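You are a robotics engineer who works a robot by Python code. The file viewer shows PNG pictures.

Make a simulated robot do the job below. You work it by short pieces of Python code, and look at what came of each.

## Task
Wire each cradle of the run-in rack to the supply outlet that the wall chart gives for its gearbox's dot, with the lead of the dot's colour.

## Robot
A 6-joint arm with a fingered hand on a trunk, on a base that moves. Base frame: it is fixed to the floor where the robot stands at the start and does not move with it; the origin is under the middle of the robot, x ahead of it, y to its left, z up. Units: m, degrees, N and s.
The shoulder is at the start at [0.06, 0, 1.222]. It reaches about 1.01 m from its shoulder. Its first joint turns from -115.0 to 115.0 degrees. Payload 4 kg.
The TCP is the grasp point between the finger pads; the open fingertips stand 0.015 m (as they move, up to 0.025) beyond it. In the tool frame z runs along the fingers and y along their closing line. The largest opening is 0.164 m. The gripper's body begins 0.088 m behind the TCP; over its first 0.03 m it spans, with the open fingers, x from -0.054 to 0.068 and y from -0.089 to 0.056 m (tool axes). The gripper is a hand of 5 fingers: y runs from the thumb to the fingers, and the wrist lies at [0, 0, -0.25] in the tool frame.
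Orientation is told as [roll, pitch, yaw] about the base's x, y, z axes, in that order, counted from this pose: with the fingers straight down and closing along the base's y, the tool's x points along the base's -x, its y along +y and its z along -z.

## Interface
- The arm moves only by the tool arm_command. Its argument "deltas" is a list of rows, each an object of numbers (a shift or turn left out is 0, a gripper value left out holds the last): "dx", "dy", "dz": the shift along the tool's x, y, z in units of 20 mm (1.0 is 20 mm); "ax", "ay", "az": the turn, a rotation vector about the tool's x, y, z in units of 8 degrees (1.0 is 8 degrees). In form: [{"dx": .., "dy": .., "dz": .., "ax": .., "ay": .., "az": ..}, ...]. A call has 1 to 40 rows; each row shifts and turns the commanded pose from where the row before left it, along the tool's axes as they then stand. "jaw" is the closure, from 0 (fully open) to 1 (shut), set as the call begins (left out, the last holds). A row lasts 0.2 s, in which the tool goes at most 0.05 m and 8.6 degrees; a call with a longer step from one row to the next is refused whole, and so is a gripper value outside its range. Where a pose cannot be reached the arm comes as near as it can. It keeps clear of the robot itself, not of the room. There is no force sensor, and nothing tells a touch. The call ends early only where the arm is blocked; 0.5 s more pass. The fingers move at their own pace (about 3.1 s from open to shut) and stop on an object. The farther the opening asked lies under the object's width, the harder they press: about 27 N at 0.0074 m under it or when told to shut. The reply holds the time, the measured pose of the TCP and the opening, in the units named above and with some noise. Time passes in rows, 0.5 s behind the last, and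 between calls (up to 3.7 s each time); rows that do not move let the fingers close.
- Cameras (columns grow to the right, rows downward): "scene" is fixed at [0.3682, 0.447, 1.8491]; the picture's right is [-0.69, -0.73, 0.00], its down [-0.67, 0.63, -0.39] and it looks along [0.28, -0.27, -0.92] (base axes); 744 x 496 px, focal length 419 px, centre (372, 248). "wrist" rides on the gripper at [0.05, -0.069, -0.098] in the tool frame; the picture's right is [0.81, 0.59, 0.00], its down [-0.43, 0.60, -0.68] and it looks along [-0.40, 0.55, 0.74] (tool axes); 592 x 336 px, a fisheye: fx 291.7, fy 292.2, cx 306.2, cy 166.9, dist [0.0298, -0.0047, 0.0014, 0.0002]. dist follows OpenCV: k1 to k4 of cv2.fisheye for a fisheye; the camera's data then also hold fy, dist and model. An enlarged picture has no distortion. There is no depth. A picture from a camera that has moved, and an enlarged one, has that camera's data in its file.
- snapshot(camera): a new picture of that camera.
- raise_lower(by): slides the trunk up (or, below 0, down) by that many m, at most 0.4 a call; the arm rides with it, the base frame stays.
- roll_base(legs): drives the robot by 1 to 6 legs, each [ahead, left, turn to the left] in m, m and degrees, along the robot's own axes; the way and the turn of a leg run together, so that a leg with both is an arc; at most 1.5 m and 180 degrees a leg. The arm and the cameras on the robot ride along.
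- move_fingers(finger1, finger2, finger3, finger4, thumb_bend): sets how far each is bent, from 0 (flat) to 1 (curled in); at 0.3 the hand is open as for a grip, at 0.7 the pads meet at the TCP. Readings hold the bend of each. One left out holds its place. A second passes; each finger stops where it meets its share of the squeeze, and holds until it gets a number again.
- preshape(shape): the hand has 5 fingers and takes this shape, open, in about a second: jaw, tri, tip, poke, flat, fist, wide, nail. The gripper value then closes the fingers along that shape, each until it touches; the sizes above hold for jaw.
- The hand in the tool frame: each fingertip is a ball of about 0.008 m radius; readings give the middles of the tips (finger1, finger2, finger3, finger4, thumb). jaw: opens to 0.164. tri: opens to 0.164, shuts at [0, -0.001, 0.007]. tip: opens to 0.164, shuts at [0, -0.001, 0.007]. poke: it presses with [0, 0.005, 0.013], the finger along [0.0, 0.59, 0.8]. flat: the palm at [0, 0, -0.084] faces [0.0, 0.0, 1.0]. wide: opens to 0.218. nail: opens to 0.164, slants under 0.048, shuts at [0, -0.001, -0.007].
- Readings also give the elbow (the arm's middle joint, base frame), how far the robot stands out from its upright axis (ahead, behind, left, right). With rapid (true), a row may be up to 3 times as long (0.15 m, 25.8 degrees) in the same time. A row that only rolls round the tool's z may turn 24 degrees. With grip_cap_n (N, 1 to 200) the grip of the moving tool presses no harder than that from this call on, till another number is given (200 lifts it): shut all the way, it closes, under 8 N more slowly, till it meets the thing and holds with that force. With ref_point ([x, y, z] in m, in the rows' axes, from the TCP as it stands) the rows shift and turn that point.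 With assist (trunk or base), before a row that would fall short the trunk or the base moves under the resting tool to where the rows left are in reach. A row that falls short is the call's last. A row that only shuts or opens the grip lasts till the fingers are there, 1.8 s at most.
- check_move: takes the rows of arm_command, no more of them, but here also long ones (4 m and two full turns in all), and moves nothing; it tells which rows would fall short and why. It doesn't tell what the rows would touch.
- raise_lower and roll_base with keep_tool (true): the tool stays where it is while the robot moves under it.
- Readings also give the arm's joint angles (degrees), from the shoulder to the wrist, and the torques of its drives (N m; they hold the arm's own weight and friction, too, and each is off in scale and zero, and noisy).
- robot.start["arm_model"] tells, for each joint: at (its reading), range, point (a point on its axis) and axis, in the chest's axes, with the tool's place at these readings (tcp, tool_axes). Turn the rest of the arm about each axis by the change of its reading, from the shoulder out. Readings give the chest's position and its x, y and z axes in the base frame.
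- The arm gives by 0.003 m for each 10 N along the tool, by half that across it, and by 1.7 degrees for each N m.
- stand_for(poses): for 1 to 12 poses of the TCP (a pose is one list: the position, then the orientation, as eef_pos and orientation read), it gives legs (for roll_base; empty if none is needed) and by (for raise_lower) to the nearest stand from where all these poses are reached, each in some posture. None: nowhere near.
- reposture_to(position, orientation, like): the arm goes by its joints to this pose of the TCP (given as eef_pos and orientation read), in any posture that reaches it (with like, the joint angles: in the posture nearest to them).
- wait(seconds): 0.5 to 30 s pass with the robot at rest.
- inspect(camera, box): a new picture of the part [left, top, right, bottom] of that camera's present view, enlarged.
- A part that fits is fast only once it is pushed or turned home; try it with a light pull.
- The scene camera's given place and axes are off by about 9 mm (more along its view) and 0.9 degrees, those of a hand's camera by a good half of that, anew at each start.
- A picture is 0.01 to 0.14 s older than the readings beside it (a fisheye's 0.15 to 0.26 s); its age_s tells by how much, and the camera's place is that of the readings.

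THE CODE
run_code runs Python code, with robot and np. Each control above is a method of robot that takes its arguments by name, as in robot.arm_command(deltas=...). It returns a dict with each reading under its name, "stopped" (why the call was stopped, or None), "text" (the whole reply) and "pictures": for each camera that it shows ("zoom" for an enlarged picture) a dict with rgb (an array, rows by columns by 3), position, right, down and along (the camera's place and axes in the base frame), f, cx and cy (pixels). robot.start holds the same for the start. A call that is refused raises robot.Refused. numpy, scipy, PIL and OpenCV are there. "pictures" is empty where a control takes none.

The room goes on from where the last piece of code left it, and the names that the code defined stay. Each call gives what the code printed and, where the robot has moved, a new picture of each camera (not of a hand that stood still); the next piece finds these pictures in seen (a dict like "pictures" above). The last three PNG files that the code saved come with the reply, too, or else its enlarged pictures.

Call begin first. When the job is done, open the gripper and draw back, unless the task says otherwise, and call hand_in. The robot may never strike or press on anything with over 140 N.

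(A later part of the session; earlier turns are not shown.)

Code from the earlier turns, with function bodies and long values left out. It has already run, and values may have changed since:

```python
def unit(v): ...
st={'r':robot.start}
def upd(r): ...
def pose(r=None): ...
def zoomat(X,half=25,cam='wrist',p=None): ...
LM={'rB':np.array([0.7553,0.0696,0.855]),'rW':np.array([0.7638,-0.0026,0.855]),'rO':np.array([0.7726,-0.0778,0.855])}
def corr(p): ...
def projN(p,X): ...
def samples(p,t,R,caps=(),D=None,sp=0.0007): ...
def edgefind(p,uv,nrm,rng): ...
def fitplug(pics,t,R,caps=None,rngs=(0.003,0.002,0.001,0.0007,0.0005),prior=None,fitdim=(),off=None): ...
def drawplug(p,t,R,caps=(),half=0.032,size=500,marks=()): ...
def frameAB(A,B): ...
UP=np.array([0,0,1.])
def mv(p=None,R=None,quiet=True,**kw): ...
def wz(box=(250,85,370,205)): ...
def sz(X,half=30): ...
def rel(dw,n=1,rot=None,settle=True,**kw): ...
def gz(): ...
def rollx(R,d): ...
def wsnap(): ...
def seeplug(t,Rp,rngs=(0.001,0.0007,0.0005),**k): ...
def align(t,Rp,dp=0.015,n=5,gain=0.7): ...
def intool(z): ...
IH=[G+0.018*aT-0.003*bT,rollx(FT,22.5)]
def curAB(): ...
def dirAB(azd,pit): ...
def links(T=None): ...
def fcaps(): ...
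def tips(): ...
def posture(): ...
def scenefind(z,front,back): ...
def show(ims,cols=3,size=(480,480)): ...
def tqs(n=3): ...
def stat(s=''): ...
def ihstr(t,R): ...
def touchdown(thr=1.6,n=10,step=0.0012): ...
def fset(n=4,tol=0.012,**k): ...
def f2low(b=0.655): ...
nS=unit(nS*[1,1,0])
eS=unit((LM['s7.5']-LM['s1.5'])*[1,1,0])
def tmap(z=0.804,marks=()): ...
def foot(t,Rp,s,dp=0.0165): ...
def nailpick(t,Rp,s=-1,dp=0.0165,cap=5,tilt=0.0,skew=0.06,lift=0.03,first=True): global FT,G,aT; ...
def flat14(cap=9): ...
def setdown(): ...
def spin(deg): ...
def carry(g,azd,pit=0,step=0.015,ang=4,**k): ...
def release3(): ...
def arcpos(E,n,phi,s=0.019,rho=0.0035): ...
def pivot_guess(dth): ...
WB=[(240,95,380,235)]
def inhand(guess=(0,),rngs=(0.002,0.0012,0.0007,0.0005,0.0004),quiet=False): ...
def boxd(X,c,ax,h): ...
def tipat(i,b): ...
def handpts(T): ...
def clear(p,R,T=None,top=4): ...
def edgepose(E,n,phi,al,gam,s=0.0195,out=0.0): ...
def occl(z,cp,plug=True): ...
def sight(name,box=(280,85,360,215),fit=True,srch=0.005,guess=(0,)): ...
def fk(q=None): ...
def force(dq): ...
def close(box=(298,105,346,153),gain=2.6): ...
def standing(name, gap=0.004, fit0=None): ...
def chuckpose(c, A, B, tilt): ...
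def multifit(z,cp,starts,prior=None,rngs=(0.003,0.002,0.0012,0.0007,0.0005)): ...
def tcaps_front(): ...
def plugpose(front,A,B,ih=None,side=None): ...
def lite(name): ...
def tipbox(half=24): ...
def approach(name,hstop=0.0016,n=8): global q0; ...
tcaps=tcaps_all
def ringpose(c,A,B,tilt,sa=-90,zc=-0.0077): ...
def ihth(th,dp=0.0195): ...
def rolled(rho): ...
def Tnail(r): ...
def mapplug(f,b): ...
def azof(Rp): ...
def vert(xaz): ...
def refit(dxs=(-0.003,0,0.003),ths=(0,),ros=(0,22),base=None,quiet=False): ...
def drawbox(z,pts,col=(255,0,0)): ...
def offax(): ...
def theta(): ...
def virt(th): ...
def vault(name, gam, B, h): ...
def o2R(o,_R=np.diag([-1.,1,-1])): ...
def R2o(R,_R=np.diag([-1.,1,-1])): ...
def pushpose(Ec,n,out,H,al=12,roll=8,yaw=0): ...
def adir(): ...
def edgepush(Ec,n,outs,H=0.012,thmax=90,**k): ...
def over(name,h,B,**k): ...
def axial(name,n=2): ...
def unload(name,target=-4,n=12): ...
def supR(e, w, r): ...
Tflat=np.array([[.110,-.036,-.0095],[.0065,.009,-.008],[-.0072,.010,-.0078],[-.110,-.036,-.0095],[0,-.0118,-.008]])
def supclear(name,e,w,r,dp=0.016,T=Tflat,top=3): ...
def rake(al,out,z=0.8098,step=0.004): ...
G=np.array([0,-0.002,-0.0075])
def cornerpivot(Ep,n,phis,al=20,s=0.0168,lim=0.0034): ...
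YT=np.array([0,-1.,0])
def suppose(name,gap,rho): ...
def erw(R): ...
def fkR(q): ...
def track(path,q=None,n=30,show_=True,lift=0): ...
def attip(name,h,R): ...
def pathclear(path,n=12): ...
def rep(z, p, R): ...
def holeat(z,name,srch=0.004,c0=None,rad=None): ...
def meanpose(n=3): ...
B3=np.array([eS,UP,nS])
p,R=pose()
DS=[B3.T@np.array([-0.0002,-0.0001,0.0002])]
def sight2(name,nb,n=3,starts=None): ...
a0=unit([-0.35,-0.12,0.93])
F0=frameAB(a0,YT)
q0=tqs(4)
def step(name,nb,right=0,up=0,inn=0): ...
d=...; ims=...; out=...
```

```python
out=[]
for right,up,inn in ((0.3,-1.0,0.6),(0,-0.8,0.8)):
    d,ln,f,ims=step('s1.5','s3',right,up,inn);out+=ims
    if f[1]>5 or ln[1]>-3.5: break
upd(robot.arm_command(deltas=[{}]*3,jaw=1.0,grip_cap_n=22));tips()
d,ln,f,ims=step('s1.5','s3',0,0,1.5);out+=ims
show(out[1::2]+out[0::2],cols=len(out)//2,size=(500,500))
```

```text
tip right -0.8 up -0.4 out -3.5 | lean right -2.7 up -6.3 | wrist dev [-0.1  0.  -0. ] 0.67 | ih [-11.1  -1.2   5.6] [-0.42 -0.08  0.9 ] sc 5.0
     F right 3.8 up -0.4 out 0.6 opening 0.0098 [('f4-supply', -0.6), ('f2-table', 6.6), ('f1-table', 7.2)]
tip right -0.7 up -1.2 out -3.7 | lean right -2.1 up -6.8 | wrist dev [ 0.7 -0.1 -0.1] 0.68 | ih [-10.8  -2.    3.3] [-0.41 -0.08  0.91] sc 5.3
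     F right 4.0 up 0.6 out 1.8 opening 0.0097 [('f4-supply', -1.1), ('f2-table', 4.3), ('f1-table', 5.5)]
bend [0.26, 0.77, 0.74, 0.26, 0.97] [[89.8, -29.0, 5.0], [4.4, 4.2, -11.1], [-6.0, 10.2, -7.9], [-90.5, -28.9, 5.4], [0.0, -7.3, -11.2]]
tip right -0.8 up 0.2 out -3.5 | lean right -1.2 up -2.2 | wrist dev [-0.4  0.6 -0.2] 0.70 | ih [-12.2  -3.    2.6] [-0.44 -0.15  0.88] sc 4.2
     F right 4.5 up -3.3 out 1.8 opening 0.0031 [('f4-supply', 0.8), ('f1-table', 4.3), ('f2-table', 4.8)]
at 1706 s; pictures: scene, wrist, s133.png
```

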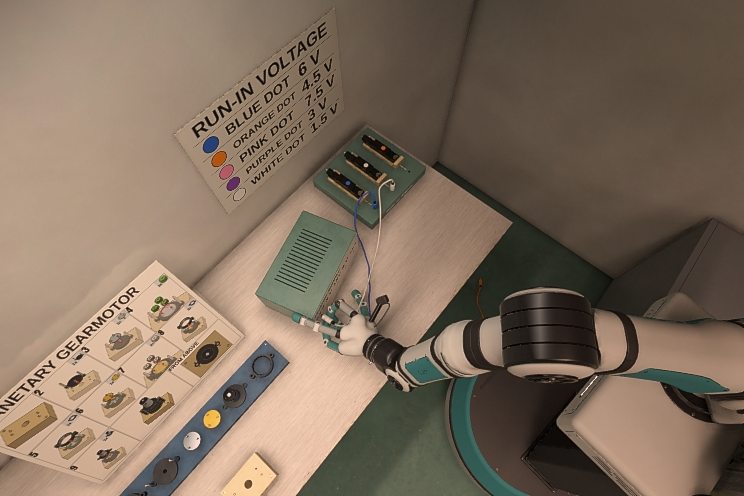

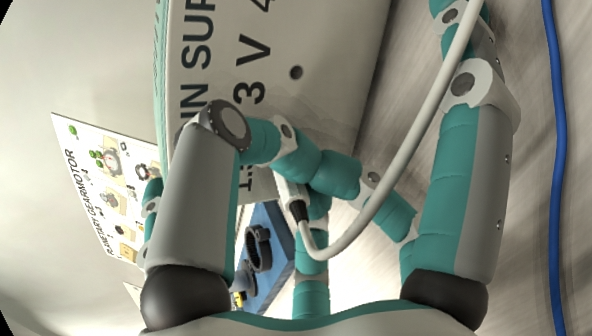

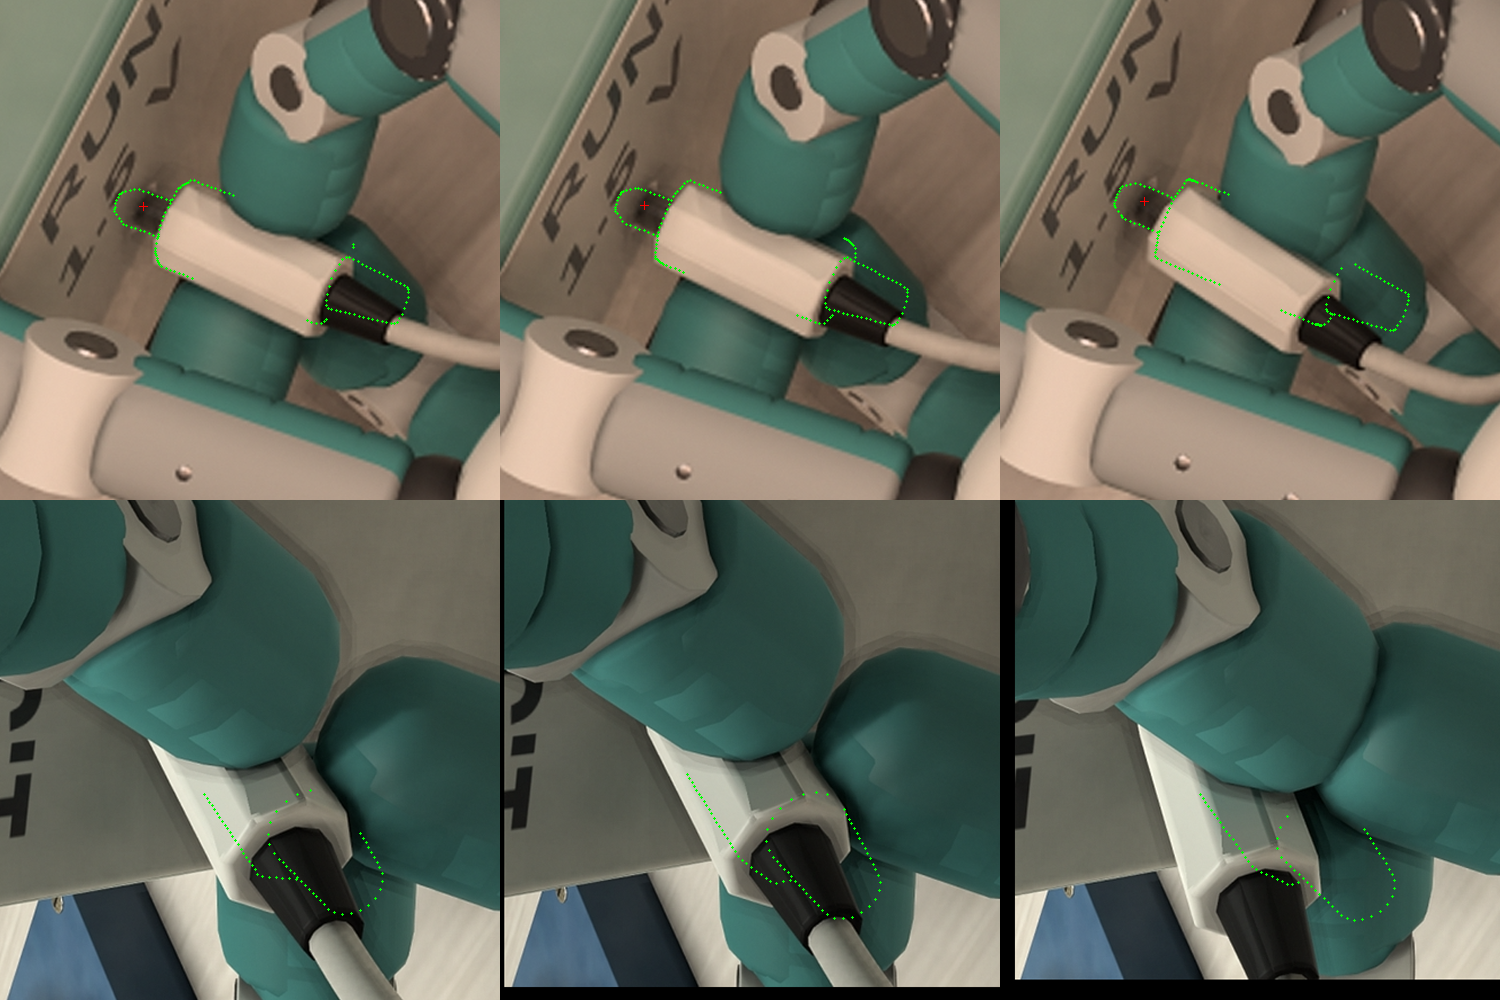

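```python
def insock(name,guesses,nb='s3',show_=True):
    # pose of a plug whose pin is in an outlet; guesses: (gap, lean right, lean up)
    p,R=meanpose(2);zs_=dict(corr(sz(LM[name]+0.018*nS,20)));zs_['position']=np.array(zs_['position'])-DS[0]
    zh=zoomat(LM[nb],22,p=wsnap()) if nb else None
    if zh is not None:
        c,s2,_=holeat(rep(intool(zh),p,R),nb,srch=0.003)
        if s2>0.55: p=p-(c-LM[nb])
    zw=rep(intool(wz(WB[0])),p,R);cp=[(p+R@a,p+R@b,r) for a,b,r in tcaps()];best=None
    def pr(t,R_):
        a=R_[:,0];x=t-a*((t-LM[name])@nS)/(a@nS)-LM[name];return np.array([x@eS/0.0007,x@UP/0.0007])
    for gap,lr,lu in guesses:
        a=unit(-nS+np.tan(np.radians(lr))*eS+np.tan(np.radians(lu))*UP)
        for ro in (0,22):
            t_,R_=fitplug([zw,zs_],LM[name]-gap/1000*a,rollx(frameAB(a,UP),ro),[cp,cp],rngs=(0.002,0.0012,0.0007,0.0005),prior=pr);sc=0
            for z in (zw,zs_):
                sm=samples(z,t_,R_,cp)
                if len(sm)>10: sc+=np.sqrt(edgefind(z,projN(z,t_+np.array([o[5] for o in sm])@R_.T),np.array([o[4] for o in sm]),2.5)[1]).mean()
            if best is None or sc>best[0]: best=(sc,t_,R_)
    sc,t_,R_=best;IH[:]=[R.T@(t_-p),R.T@R_];a=R_[:,0];o=offax()
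    print('front right %.1f up %.1f gap %.1f'%tuple(1000*B3@(t_-LM[name])),'| lean right %.1f up %.1f'%tuple(np.degrees(B3[:2]@a)),'| ih',np.round(1000*IH[0],1),np.round(IH[1][:,0],2),'off',np.round(1000*o,1),'grip %.1f'%((IH[0]-G)@IH[1][:,0]*1000),'sc %.1f'%sc)
    return t_,R_,[drawplug(zw,t_,R_,cp,half=0.034),drawplug(zs_,t_,R_,cp,half=0.036,marks=[LM[name]])]
WB[0]=(245,105,385,245)
tp,Rq,ims=insock('s1.5',[(6,lr,lu) for lr in (6,12) for lu in (-6,-12,-18)]);show(ims,cols=2,size=(700,700))
```

```text
front right -1.7 up 1.7 gap 6.1 | lean right 10.3 up -10.2 | ih [-13.4  -3.    1.3] [-0.21 -0.18  0.96] off [-11.    1.   -2.2] grip 11.5 sc 10.8
at 1707 s; pictures: scene, wrist, s134.png
```

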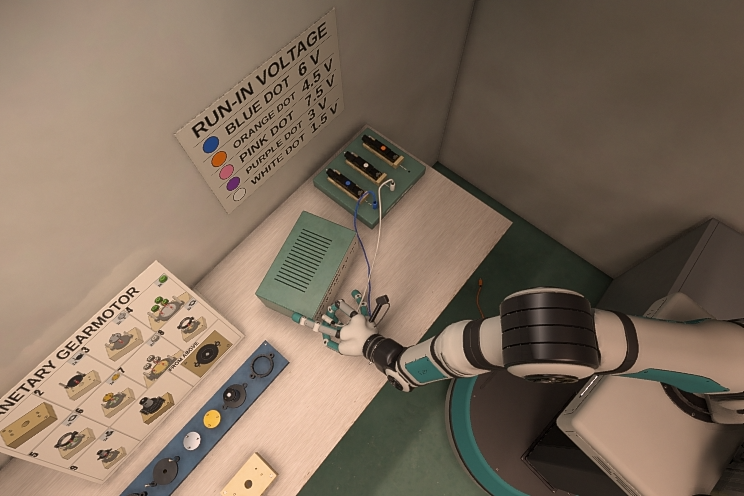

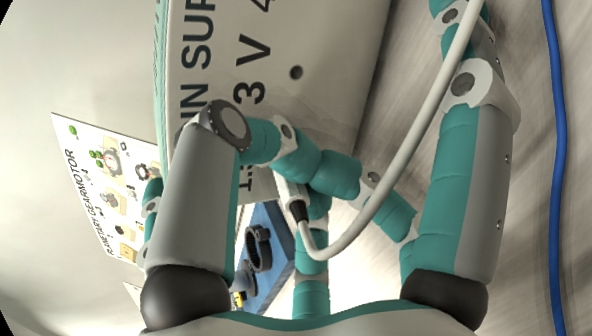

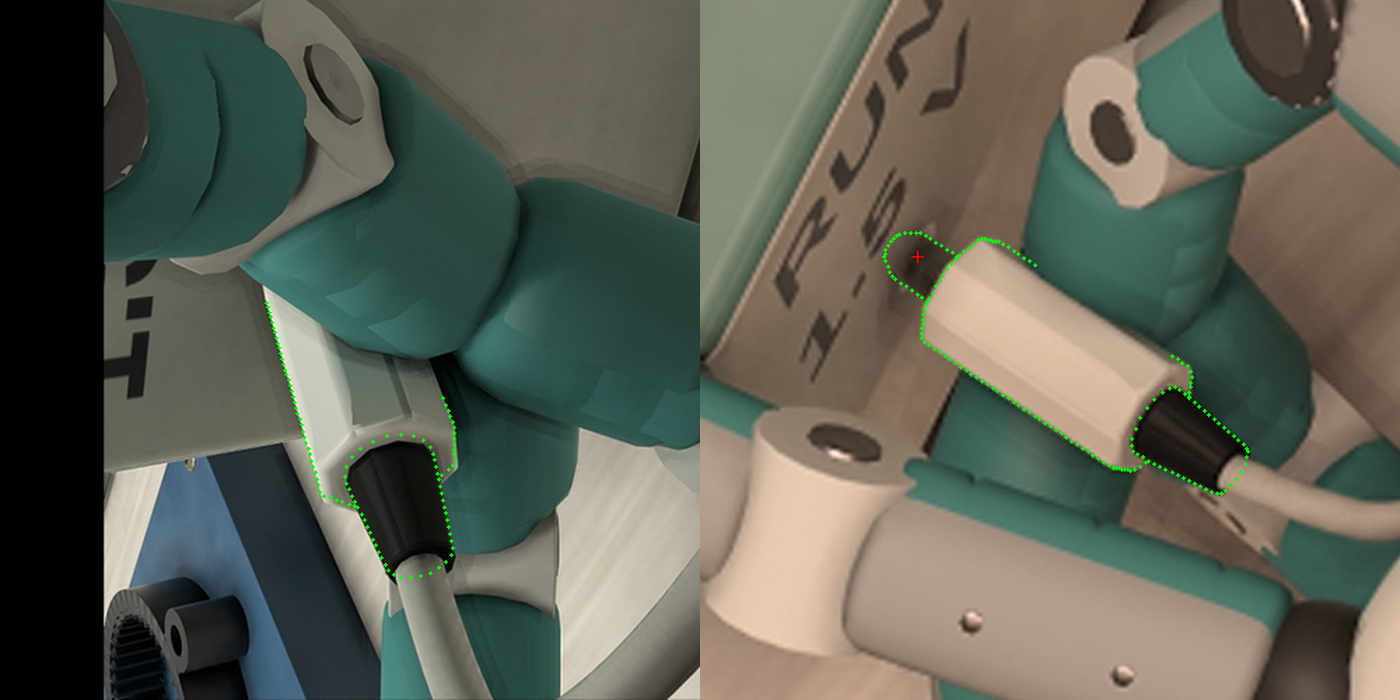

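```python
upd(robot.arm_command(deltas=[{}]*4,jaw=0.88,grip_cap_n=200));upd(robot.wait(seconds=0.5));tips();print(np.round(B3@force(tqs(2)-q0),1))
tp,Rq,ims=insock('s1.5',[(6,lr,lu) for lr in (-6,0,6) for lu in (-6,2,10)]);show(ims,cols=2,size=(700,700))
Tring=np.array([[.090,-.029,.005],[.0058,.0082,-.0078],[-.0058,.0075,-.0075],[-.090,-.029,.005],[0,-.0095,-.008]])
def ringsearch(name,rs=(-30,-24,-18,-12,-6,0,6,12,18,24,30,36)):
    res=[]
    for e in range(12,30,2):
        for w in range(-16,17,4):
            for r in rs:
                c1,a=supclear(name,e,w,r,0.030,Tring,2);c2,_=supclear(name,e,w,r,0.032,Tnail(0.018),2)
                if c1[0][1]>2.5 and c2[0][1]>1.5: res.append((round(np.degrees(np.arccos(a[2])),1),e,w,r,c1,c2))
    for x in sorted(res,key=lambda x:x[0])[:8]: print(x)
ringsearch('s1.5');print(st['r']['joint angles'])
```

```text
bend [0.0, 0.71, 0.71, 0.0, 0.59] [[112.2, -35.3, -9.7], [9.6, 14.2, -7.4], [-9.3, 14.9, -7.2], [-111.0, -36.3, -9.0], [-1.0, -18.1, -6.5]]
[ 2.2 -0.  -0.9]
front right -0.9 up 0.3 gap 7.3 | lean right 3.7 up 3.8 | ih [-8.2 -1.4 -0.1] [-0.44 -0.28  0.86] off [-4.   3.3 -1. ] grip 9.7 sc 10.8
(np.float64(14.5), 14, -4, 0, [('f2-table', 5.1), ('f3-table', 5.3)], [('f2-table', 2.0), ('f3-table', 2.0)])
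(np.float64(16.1), 14, -8, 0, [('f2-table', 5.1), ('f3-table', 5.3)], [('f2-table', 2.0), ('f3-table', 2.0)])
(np.float64(16.5), 16, -4, 0, [('f1-supply', 6.4), ('f2-table', 6.5)], [('f2-table', 3.4), ('f3-table', 3.4)])
(np.float64(17.8), 16, -8, 0, [('f2-table', 6.5), ('f3-table', 6.8)], [('f2-table', 3.4), ('f3-table', 3.4)])
(np.float64(18.4), 14, -12, 0, [('f2-table', 5.1), ('f3-table', 5.3)], [('f2-table', 2.0), ('f3-table', 2.0)])
(np.float64(18.4), 18, -4, 0, [('f1-supply', 5.6), ('f2-table', 8.0)], [('f2-table', 5.0), ('f3-table', 5.0)])
(np.float64(18.4), 18, -4, 6, [('f2-table', 5.1), ('f1-supply', 8.7)], [('f2-table', 1.8), ('f3-table', 8.7)])
(np.float64(19.6), 18, -8, -6, [('f3-table', 5.3), ('f1-supply', 8.7)], [('f3-table', 1.8), ('f2-table', 8.7)])
[-43.2, 64.6, 0.0, 100.6, -140.4, 52.3, 27.1]
at 1711 s; pictures: scene, wrist, s135.png
```

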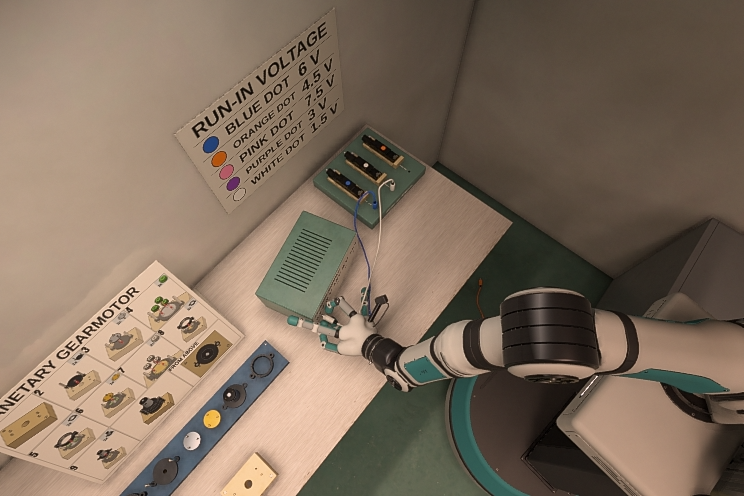

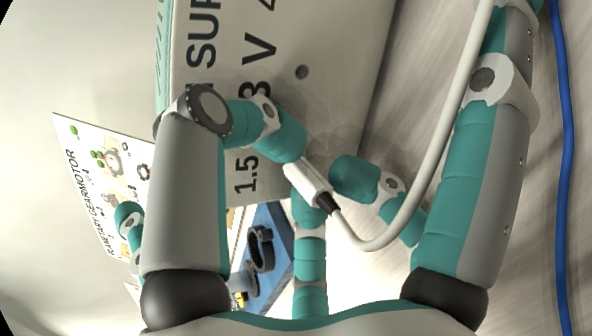

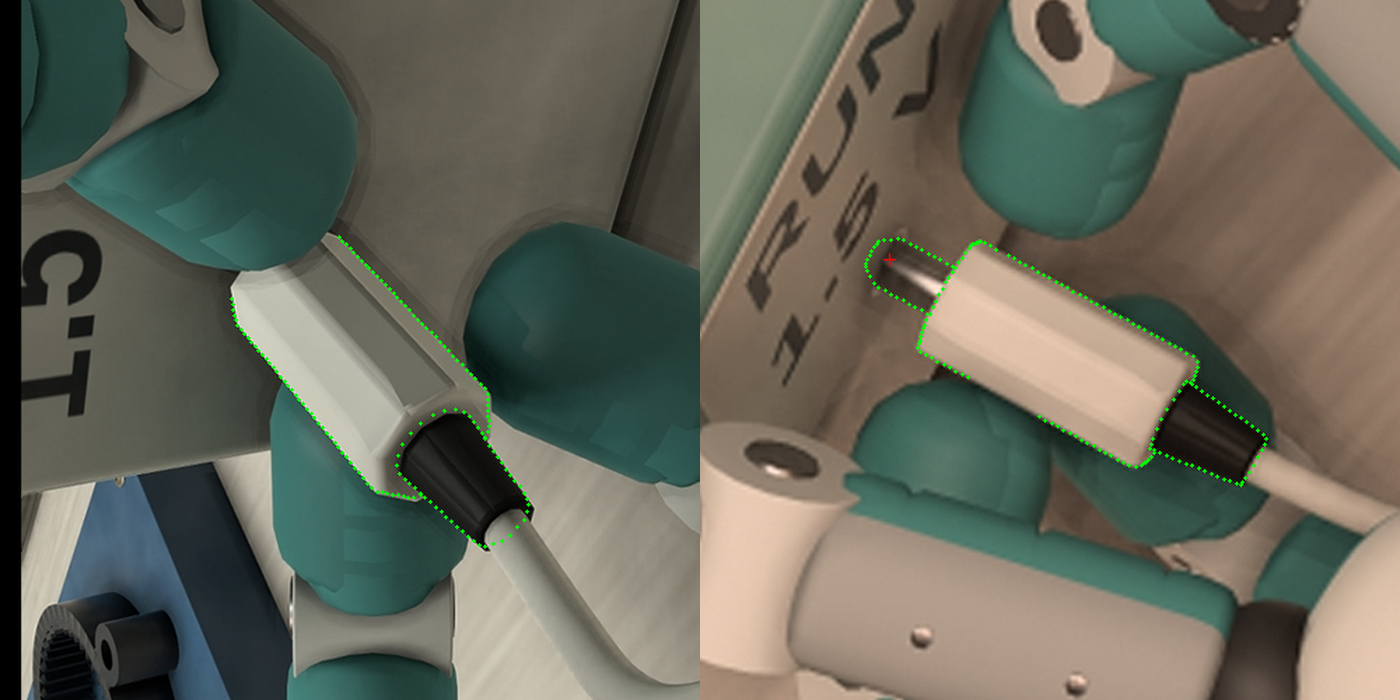

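```python
rel(B3.T@np.array([-0.0035,0.0008,-0.0003]),3,jaw=0.9,grip_cap_n=5,settle=False)
upd(robot.arm_command(deltas=[{}]*6,jaw=1.0,grip_cap_n=5));upd(robot.wait(seconds=0.5));tips();print(st['r']['opening'],np.round(B3@force(tqs(2)-q0),1))
tp,Rq,ims=insock('s1.5',[(7,lr,lu) for lr in (-8,0,6) for lu in (-8,0,6)]);show(ims,cols=2,size=(700,700));print(clear(*pose()))
```

```text
bend [0.23, 0.73, 0.73, 0.15, 0.61] [[94.4, -29.8, 3.8], [6.8, 10.2, -6.7], [-7.5, 10.4, -6.2], [-101.9, -33.4, -1.3], [0.2, -13.8, -6.6]]
0.009 [4.  2.4 0.2]
front right -0.4 up 0.6 gap 7.4 | lean right 1.1 up -0.0 | ih [-4.9 -3.5  1.3] [-0.43 -0.2   0.88] off [-0.5  0.5 -0.1] grip 10.1 sc 11.1
[('f2-table', 2.9), ('f1-table', 4.3), ('th-supply', 5.3), ('f3-supply', 6.0)]
at 1716 s; pictures: scene, wrist, s136.png
```

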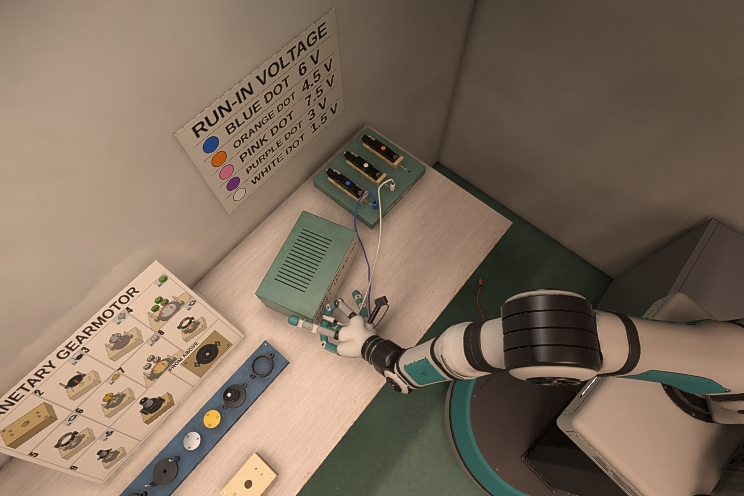

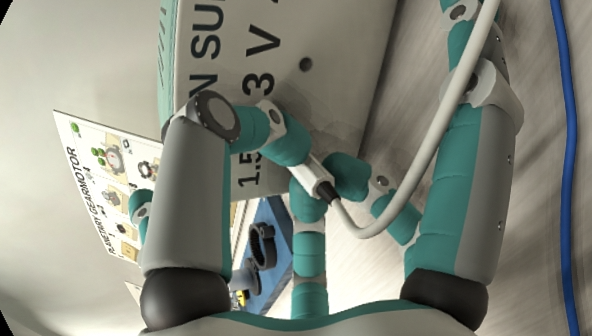

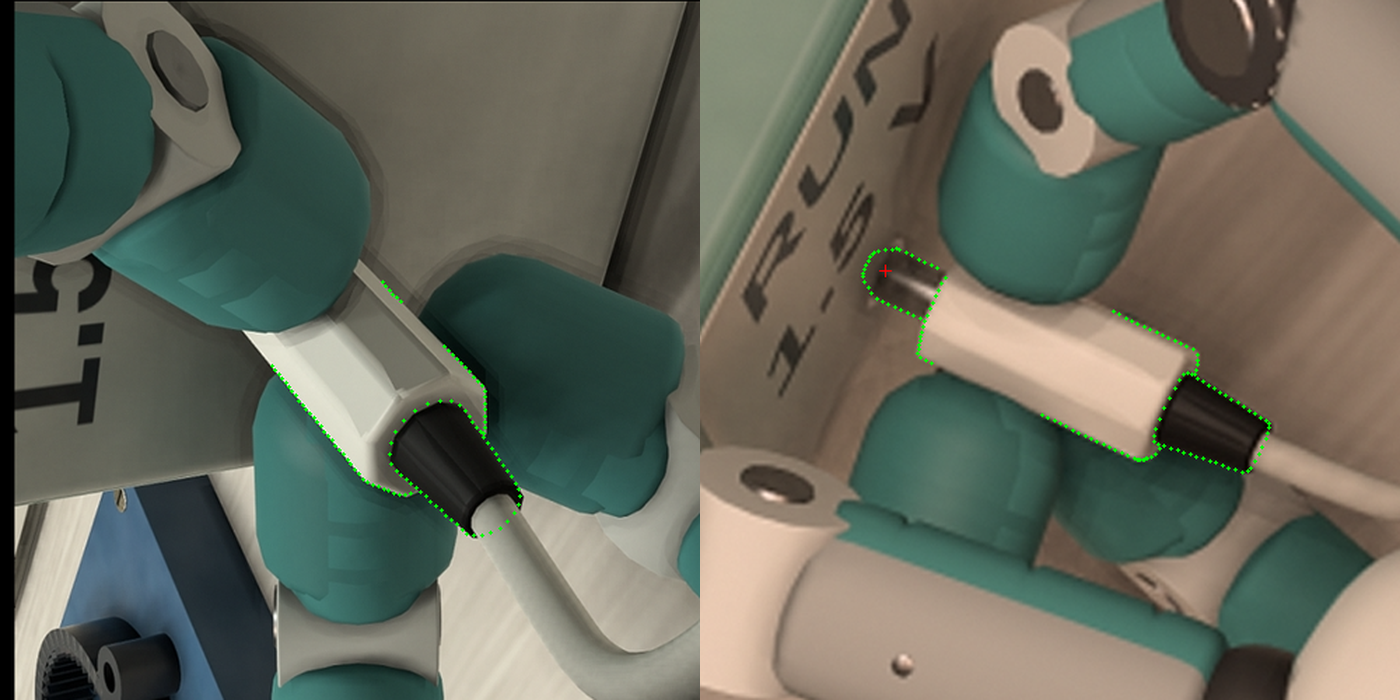

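```python
def pstep(name,nb,right=0,up=0,inn=0,cap=None):
    if cap: upd(robot.arm_command(deltas=[{}]*3,jaw=1.0,grip_cap_n=cap))
    if right or up or inn: rel(B3.T@np.array([right,up,-inn])/1000)
    d,ln,ims=sight2(name,nb,n=2);f=B3@force(tqs(2)-q0);o=offax()
    print('     F right %.1f up %.1f out %.1f'%tuple(f),'off',np.round(1000*o,1),'grip %.1f'%((IH[0]-G)@IH[1][:,0]*1000),'opening',st['r']['opening'],clear(*pose(),top=3));return d,ln,f,ims,np.linalg.norm(o)
out=[]
for kw_ in (dict(right=0.5,up=0.3,inn=1.5,cap=10),dict(right=0.3,inn=1.5,cap=18),dict(inn=1.5,cap=25)):
    d,ln,f,ims,o=pstep('s1.5','s3',**kw_);out+=ims
    if o>0.0022 or abs(ln).max()>6: break
show(out[1::2]+out[0::2],cols=len(out)//2,size=(500,500))
```

```text
tip right -0.3 up 0.7 out -1.7 | lean right -0.4 up -2.8 | wrist dev [ 0.4 -0.5  0.2] 0.60 | ih [-5.  -3.1  1.2] [-0.42 -0.15  0.89] sc 10.8
     F right 3.4 up 4.7 out 3.0 off [-0.8  0.4 -0.3] grip 10.1 opening 0.009 [('f2-table', 4.3), ('th-supply', 4.7), ('f3-supply', 6.7)]
tip right -0.2 up 0.4 out -2.2 | lean right 0.1 up -7.1 | wrist dev [ 1.6  0.8 -0.8] 0.59 | ih [-5.4 -3.1  2.1] [-0.37 -0.1   0.92] sc 9.8
     F right 3.8 up 5.8 out 4.8 off [-1.3 -0.  -0.5] grip 11.0 opening 0.009 [('th-supply', 4.2), ('f3-supply', 6.1), ('f2-table', 6.6)]
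at 1724 s; pictures: scene, wrist, s137.png
```

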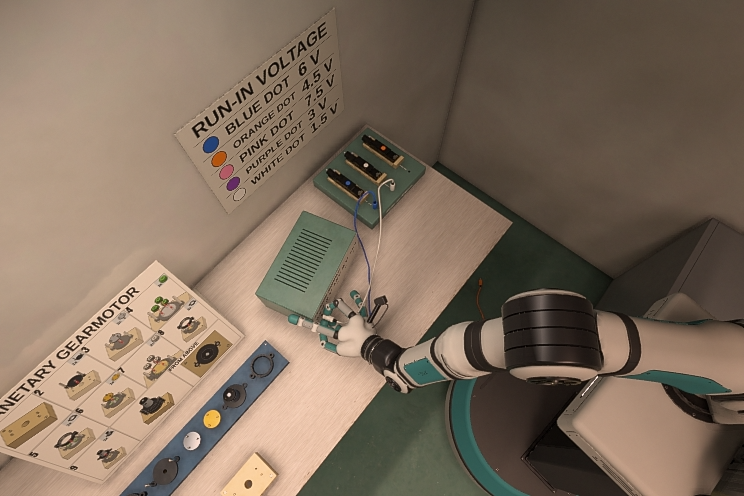

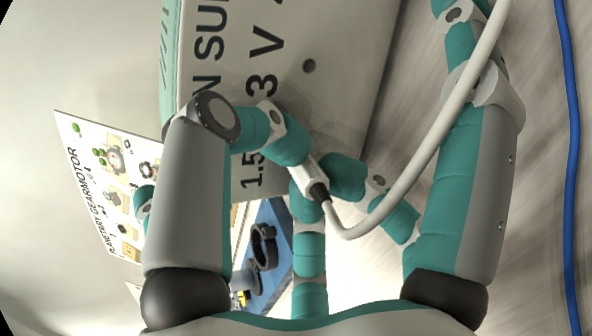

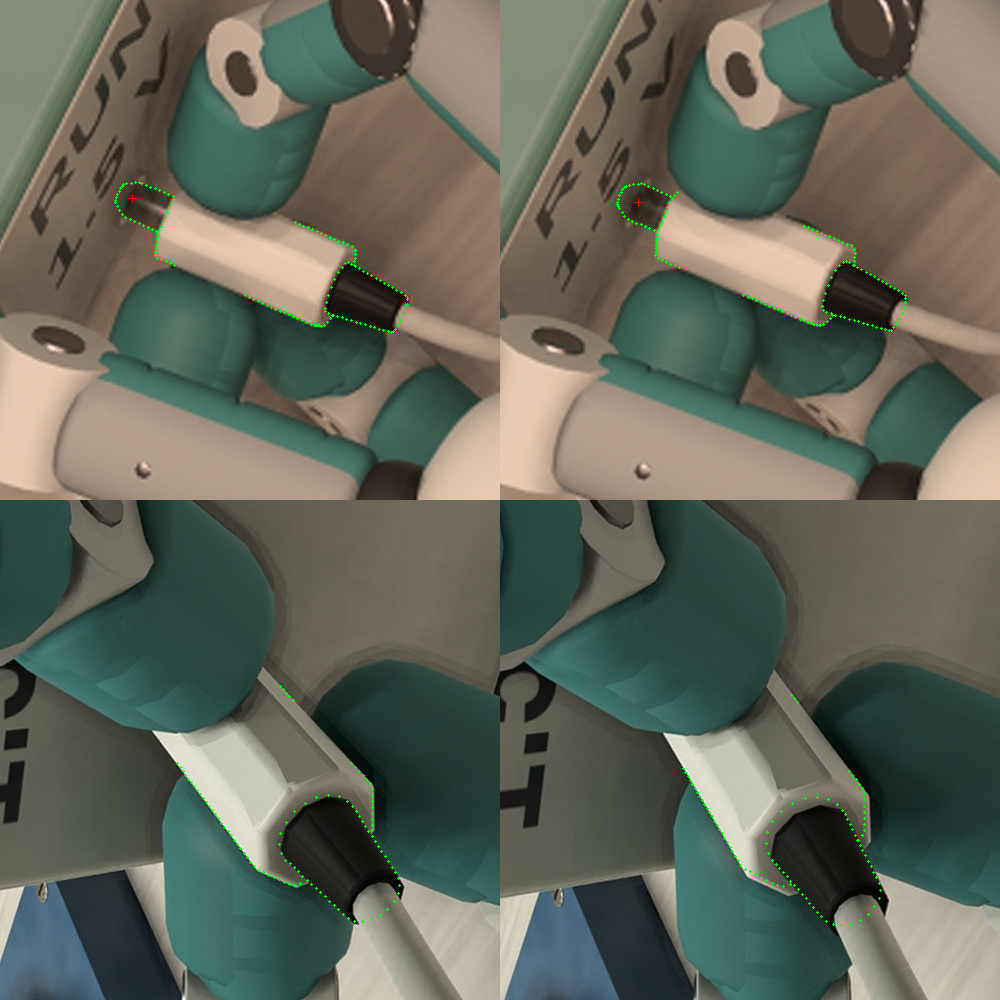

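```python
upd(robot.arm_command(deltas=[{}]*3,jaw=1.0,grip_cap_n=6));rel(0.004*nS,3);rel(0.012*nS+[0,0,0.004],4);tips();print(st['r']['opening'])
d,ln,ims=sight2('s1.5','s3',starts=[list(IH),[IH[0]-0.001*IH[1][:,0],rollx(IH[1],22)]]);print(np.round(1000*offax(),1),(IH[0]-G)@IH[1][:,0])
for e in (13,15,17):
    for w in (-4,-8,-12,-16):
        for r in (0,5):
            c1,a=supclear('s1.5',e,w,r,0.0105,Tring*[1,1,1]+np.array([[0,0,0],[.001,.001,0],[-.001,.002,0],[0,0,0],[0,-.002,0]]),3);c2,_=supclear('s1.5',e,w,r,0.0105,Tflat,3)
            print(e,w,r,'tilt %.0f'%np.degrees(np.arccos(a[2])),c1,'| flat',c2)
show(ims,cols=2,size=(600,600))
```

```text
bend [0.28, 0.74, 0.73, 0.2, 0.62] [[88.7, -29.2, 5.4], [6.6, 8.9, -7.7], [-6.8, 9.4, -6.9], [-95.3, -31.0, 2.8], [0.1, -14.5, -6.6]]
0.0085
tip right -0.0 up 1.4 out 10.9 | lean right 0.7 up -5.9 | wrist dev [ 0.7 -0.1 -0.1] 0.70 | ih [-4.7 -2.8  1.4] [-0.38 -0.12  0.92] sc 10.9
[-0.9  0.4 -0.3] 0.010081809682599398
13 -4 0 tilt 14 [('f1-supply', -11.8), ('th-supply', -2.4), ('f3-supply', 2.2)] | flat [('th-supply', -2.4), ('f1-supply', 2.1), ('f3-supply', 2.6)]
13 -4 5 tilt 14 [('f1-supply', -9.9), ('th-supply', -2.2), ('f2-table', 1.2)] | flat [('th-supply', -2.2), ('f2-table', 1.3), ('f3-supply', 2.4)]
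13 -8 0 tilt 15 [('f1-supply', -5.5), ('th-supply', -2.4), ('f3-supply', 1.7)] | flat [('th-supply', -2.4), ('f3-supply', 2.1), ('f3-table', 3.5)]
13 -8 5 tilt 15 [('f1-supply', -3.4), ('th-supply', -1.9), ('f2-table', 1.2)] | flat [('th-supply', -2.0), ('f2-table', 1.3), ('f3-supply', 1.8)]
13 -12 0 tilt 18 [('th-supply', -2.3), ('f1-supply', 1.0), ('f3-supply', 1.2)] | flat [('th-supply', -2.4), ('f3-supply', 1.5), ('f3-table', 3.5)]
13 -12 5 tilt 18 [('th-supply', -1.7), ('f3-supply', 0.9), ('f2-table', 1.2)] | flat [('th-supply', -1.8), ('f3-supply', 1.2), ('f2-table', 1.3)]
13 -16 0 tilt 21 [('th-supply', -2.3), ('f3-supply', 0.7), ('f3-table', 3.7)] | flat [('th-supply', -2.3), ('f3-supply', 1.0), ('f3-table', 3.5)]
13 -16 5 tilt 21 [('th-supply', -1.5), ('f3-supply', 0.3), ('f2-table', 1.2)] | flat [('th-supply', -1.5), ('f3-supply', 0.6), ('f2-table', 1.3)]
15 -4 0 tilt 16 [('f1-supply', -12.7), ('th-supply', -3.5), ('f3-supply', 2.5)] | flat [('th-supply', -3.6), ('f1-supply', 0.9), ('f3-supply', 2.9)]
15 -4 5 tilt 16 [('f1-supply', -10.5), ('th-supply', -3.3), ('f3-supply', 2.3)] | flat [('th-supply', -3.3), ('f3-supply', 2.7), ('f2-table', 2.8)]
15 -8 0 tilt 17 [('f1-supply', -6.3), ('th-supply', -3.5), ('f3-supply', 2.1)] | flat [('th-supply', -3.5), ('f3-supply', 2.4), ('f2-supply', 4.3)]
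15 -8 5 tilt 17 [('f1-supply', -4.0), ('th-supply', -3.0), ('f3-supply', 1.8)] | flat [('th-supply', -3.1), ('f3-supply', 2.1), ('f2-table', 2.8)]
15 -12 0 tilt 19 [('th-supply', -3.4), ('f1-supply', 0.1), ('f3-supply', 1.6)] | flat [('th-supply', -3.5), ('f3-supply', 1.9), ('f2-supply', 4.7)]
15 -12 5 tilt 19 [('th-supply', -2.8), ('f3-supply', 1.2), ('f1-supply', 2.6)] | flat [('th-supply', -2.9), ('f3-supply', 1.5), ('f2-table', 2.8)]
15 -16 0 tilt 22 [('th-supply', -3.3), ('f3-supply', 1.1), ('f2-supply', 5.0)] | flat [('th-supply', -3.4), ('f3-supply', 1.4), ('f3-table', 4.9)]
15 -16 5 tilt 22 [('th-supply', -2.5), ('f3-supply', 0.7), ('f2-table', 2.7)] | flat [('th-supply', -2.6), ('f3-supply', 0.9), ('f2-table', 2.8)]
17 -4 0 tilt 17 [('f1-supply', -13.5), ('th-supply', -4.6), ('f3-supply', 2.9)] | flat [('th-supply', -4.7), ('f1-supply', -0.3), ('f3-supply', 3.3)]
17 -4 5 tilt 17 [('f1-supply', -11.0), ('th-supply', -4.4), ('f3-supply', 2.6)] | flat [('th-supply', -4.4), ('f1-supply', 2.7), ('f3-supply', 3.0)]
17 -8 0 tilt 19 [('f1-supply', -7.1), ('th-supply', -4.6), ('f3-supply', 2.4)] | flat [('th-supply', -4.6), ('f3-supply', 2.8), ('f2-supply', 4.6)]
17 -8 5 tilt 19 [('f1-supply', -4.5), ('th-supply', -4.1), ('f3-supply', 2.1)] | flat [('th-supply', -4.2), ('f3-supply', 2.5), ('f2-table', 4.3)]
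17 -12 0 tilt 21 [('th-supply', -4.5), ('f1-supply', -0.7), ('f3-supply', 1.9)] | flat [('th-supply', -4.6), ('f3-supply', 2.2), ('f2-supply', 5.0)]
17 -12 5 tilt 21 [('th-supply', -3.9), ('f3-supply', 1.5), ('f1-supply', 2.0)] | flat [('th-supply', -4.0), ('f3-supply', 1.9), ('f2-table', 4.3)]
17 -16 0 tilt 23 [('th-supply', -4.4), ('f3-supply', 1.4), ('f2-supply', 5.3)] | flat [('th-supply', -4.5), ('f3-supply', 1.7), ('f2-supply', 5.4)]
17 -16 5 tilt 23 [('th-supply', -3.6), ('f3-supply', 1.0), ('f2-table', 4.2)] | flat [('th-supply', -3.7), ('f3-supply', 1.3), ('f2-table', 4.3)]
at 1729 s; pictures: scene, wrist, s138.png
```

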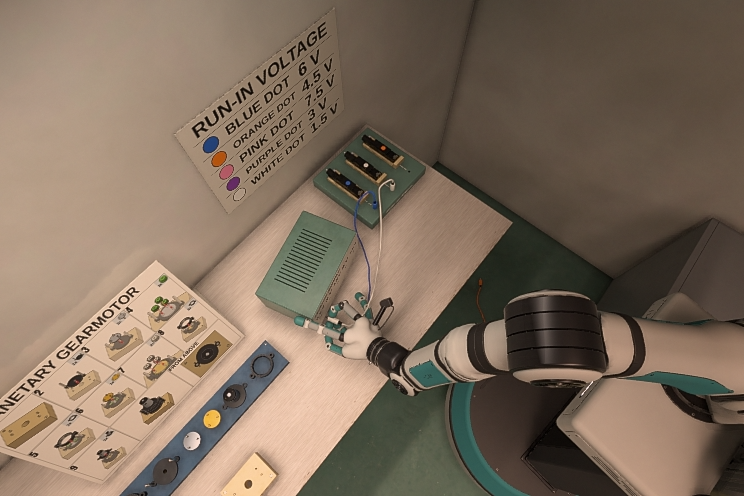

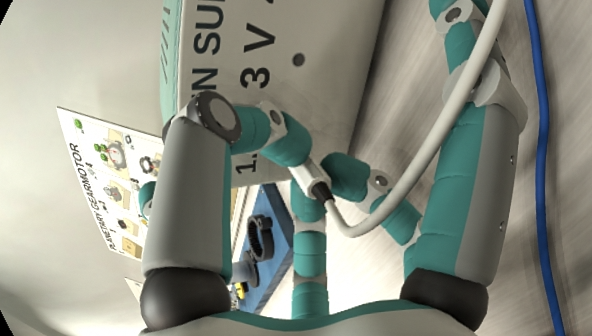

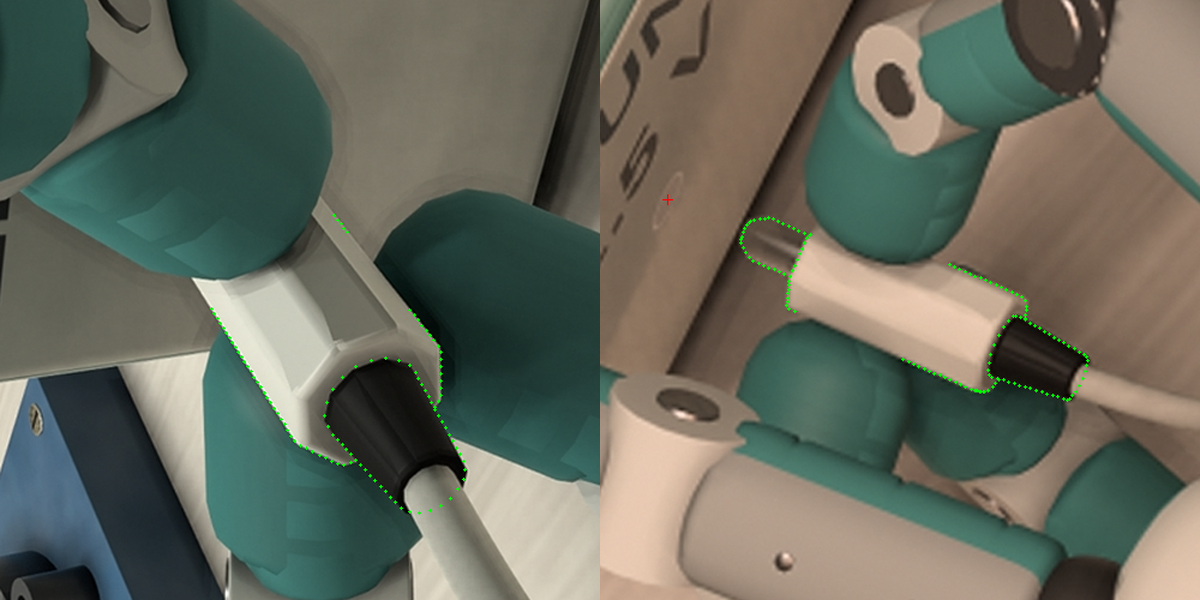

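```python
Rs=supR(13.5,-11,1);pp,RR=pose()
Pa=(pp+0.015*nS+[0,0,0.012],RR);Pb=(attip('s1.5',0.028,Rs)[0]+[0,0,0.012],Rs);Pc=attip('s1.5',0.008,Rs)
track([Pa,Pb,Pc]);pc=pathclear([Pa,Pb,Pc]);print(pc)
if min(c[1] for c in pc)>1:
    mv(*Pa,step=0.006);mv(*Pb,step=0.006,ang=2.5);mv(*Pc,step=0.004);d,ln,ims=sight2('s1.5','s3');print(st['r']['joint angles'],clear(*pose()));show(ims,cols=2,size=(600,600))
```

```text
[ -45.   61.  107. -140.   54.   29.]  wrist range [-140.   53.   28.] [-140.   54.   29.] err 0.0
[ -44.   68.  106. -147.   71.   -3.]  wrist range [-147.   54.   -3.] [-140.   71.   29.] err 0.0
[ -43.   70.  101. -147.   69.   -4.]  wrist range [-147.   69.   -4.] [-147.   71.   -3.] err 0.0
[('f2-table', 6.8), ('f2-table', 14.6), ('f2-table', 4.7)]
tip right -0.5 up -0.2 out 6.9 | lean right -10.7 up -4.1 | wrist dev [ 0.6  0.2 -0.2] 0.70 | ih [-4.8 -3.   1.8] [-0.37 -0.14  0.92] sc 10.8
[-43.4, 70.3, 0.0, 100.7, -147.1, 68.9, -3.9] [('f2-table', 4.3), ('f3-table', 5.3), ('th-supply', 12.0), ('f1-supply', 14.6)]
at 1737 s; pictures: scene, wrist, s139.png
```

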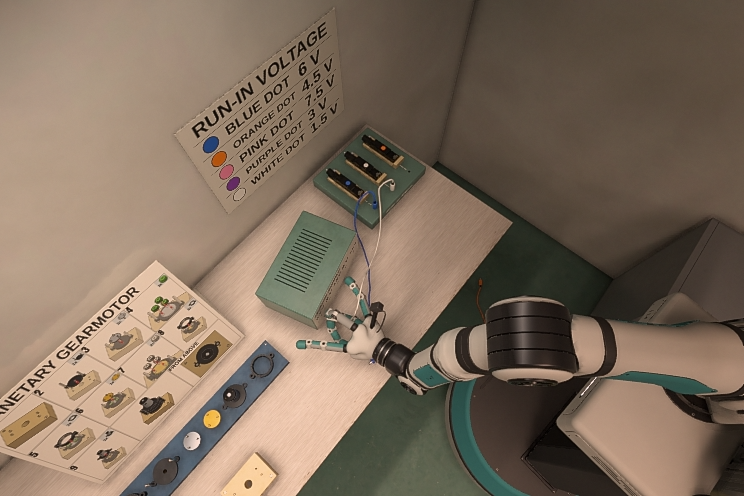

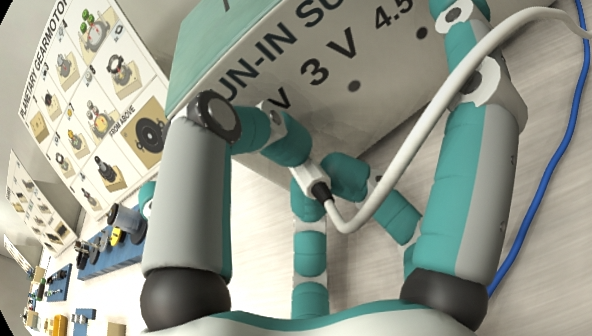

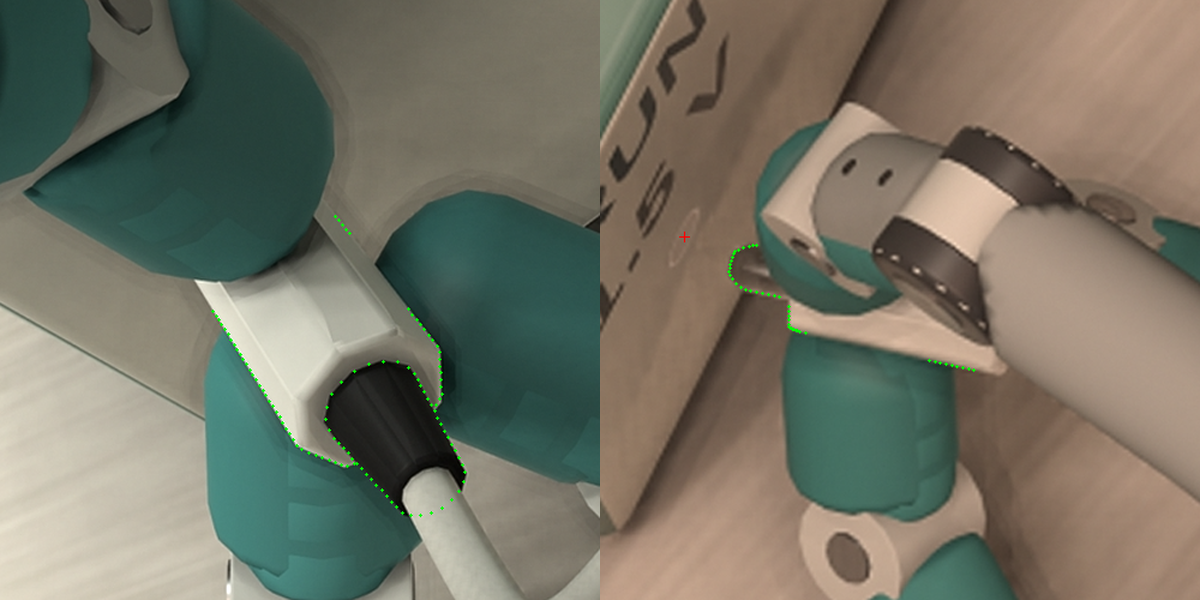

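```python
rel(B3.T@np.array([-d[0],-d[1],0.0015-d[2]]),3);q0=tqs(4);d,ln,ims=sight2('s1.5','s3');out=[]
d,ln,f,ims,o=pstep('s1.5','s3',right=-800*d[0]-0.4,up=-800*d[1],inn=1000*d[2]+2.2);out+=ims
for i in range(4):
    if abs(ln[0])<2.5 and abs(ln[1])<2.5: break
    d,ln,f,ims,o=pstep('s1.5','s3',right=np.clip(ln[0]*0.33,-1.6,1.6),up=np.clip(ln[1]*0.25,-0.8,0.8),inn=0.7 if f[2]<3 else 0);out+=ims
    if o>0.0022 or np.linalg.norm(f)>8: break
show(out[1::2]+out[0::2],cols=len(out)//2,size=(440,440))
```

```text
tip right -0.3 up 0.2 out 1.2 | lean right -10.5 up -3.6 | wrist dev [ 0.3  0.2 -0.1] 0.70 | ih [-4.9 -2.9  2.1] [-0.37 -0.15  0.92] sc 10.9
tip right 0.0 up -0.0 out -1.3 | lean right -11.4 up -4.7 | wrist dev [ 0.9  0.3 -0.2] 0.70 | ih [-4.5 -2.7  1.1] [-0.38 -0.13  0.91] sc 10.0
     F right 0.0 up 3.0 out 3.3 off [-0.8  0.5 -0.3] grip 9.7 opening 0.0086 [('th-supply', 2.9), ('f2-table', 4.8), ('f1-supply', 5.3)]
tip right -0.1 up 0.7 out -0.5 | lean right -9.3 up -4.5 | wrist dev [-0.1  0.3 -0.3] 0.70 | ih [-4.3 -2.8  1.1] [-0.35 -0.13  0.93] sc 10.3
     F right 1.9 up 4.1 out 3.1 off [-0.9  0.5 -0.3] grip 9.6 opening 0.0085 [('th-supply', 3.9), ('f2-table', 5.5), ('f1-supply', 6.4)]
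tip right -0.1 up 0.2 out -1.2 | lean right -5.3 up -4.9 | wrist dev [ 0.6 -0.2  0.2] 0.70 | ih [-3.5 -2.8  1.3] [-0.28 -0.13  0.95] sc 10.7
     F right 2.5 up 4.5 out 2.7 off [-0.8  0.5 -0.2] grip 9.5 opening 0.0085 [('th-supply', 3.7), ('f2-table', 4.5), ('f3-table', 5.6)]
tip right -0.5 up -0.1 out -0.6 | lean right 0.4 up -4.8 | wrist dev [ 0.9 -0.2  0.2] 0.70 | ih [-2.5 -2.5  1.2] [-0.19 -0.14  0.97] sc 11.2
     F right 2.9 up 6.7 out 4.2 off [-0.8  0.7 -0.1] grip 9.0 opening 0.0087 [('th-supply', 4.0), ('f2-table', 4.5), ('f3-table', 5.4)]
at 1754 s; pictures: scene, wrist, s140.png
```

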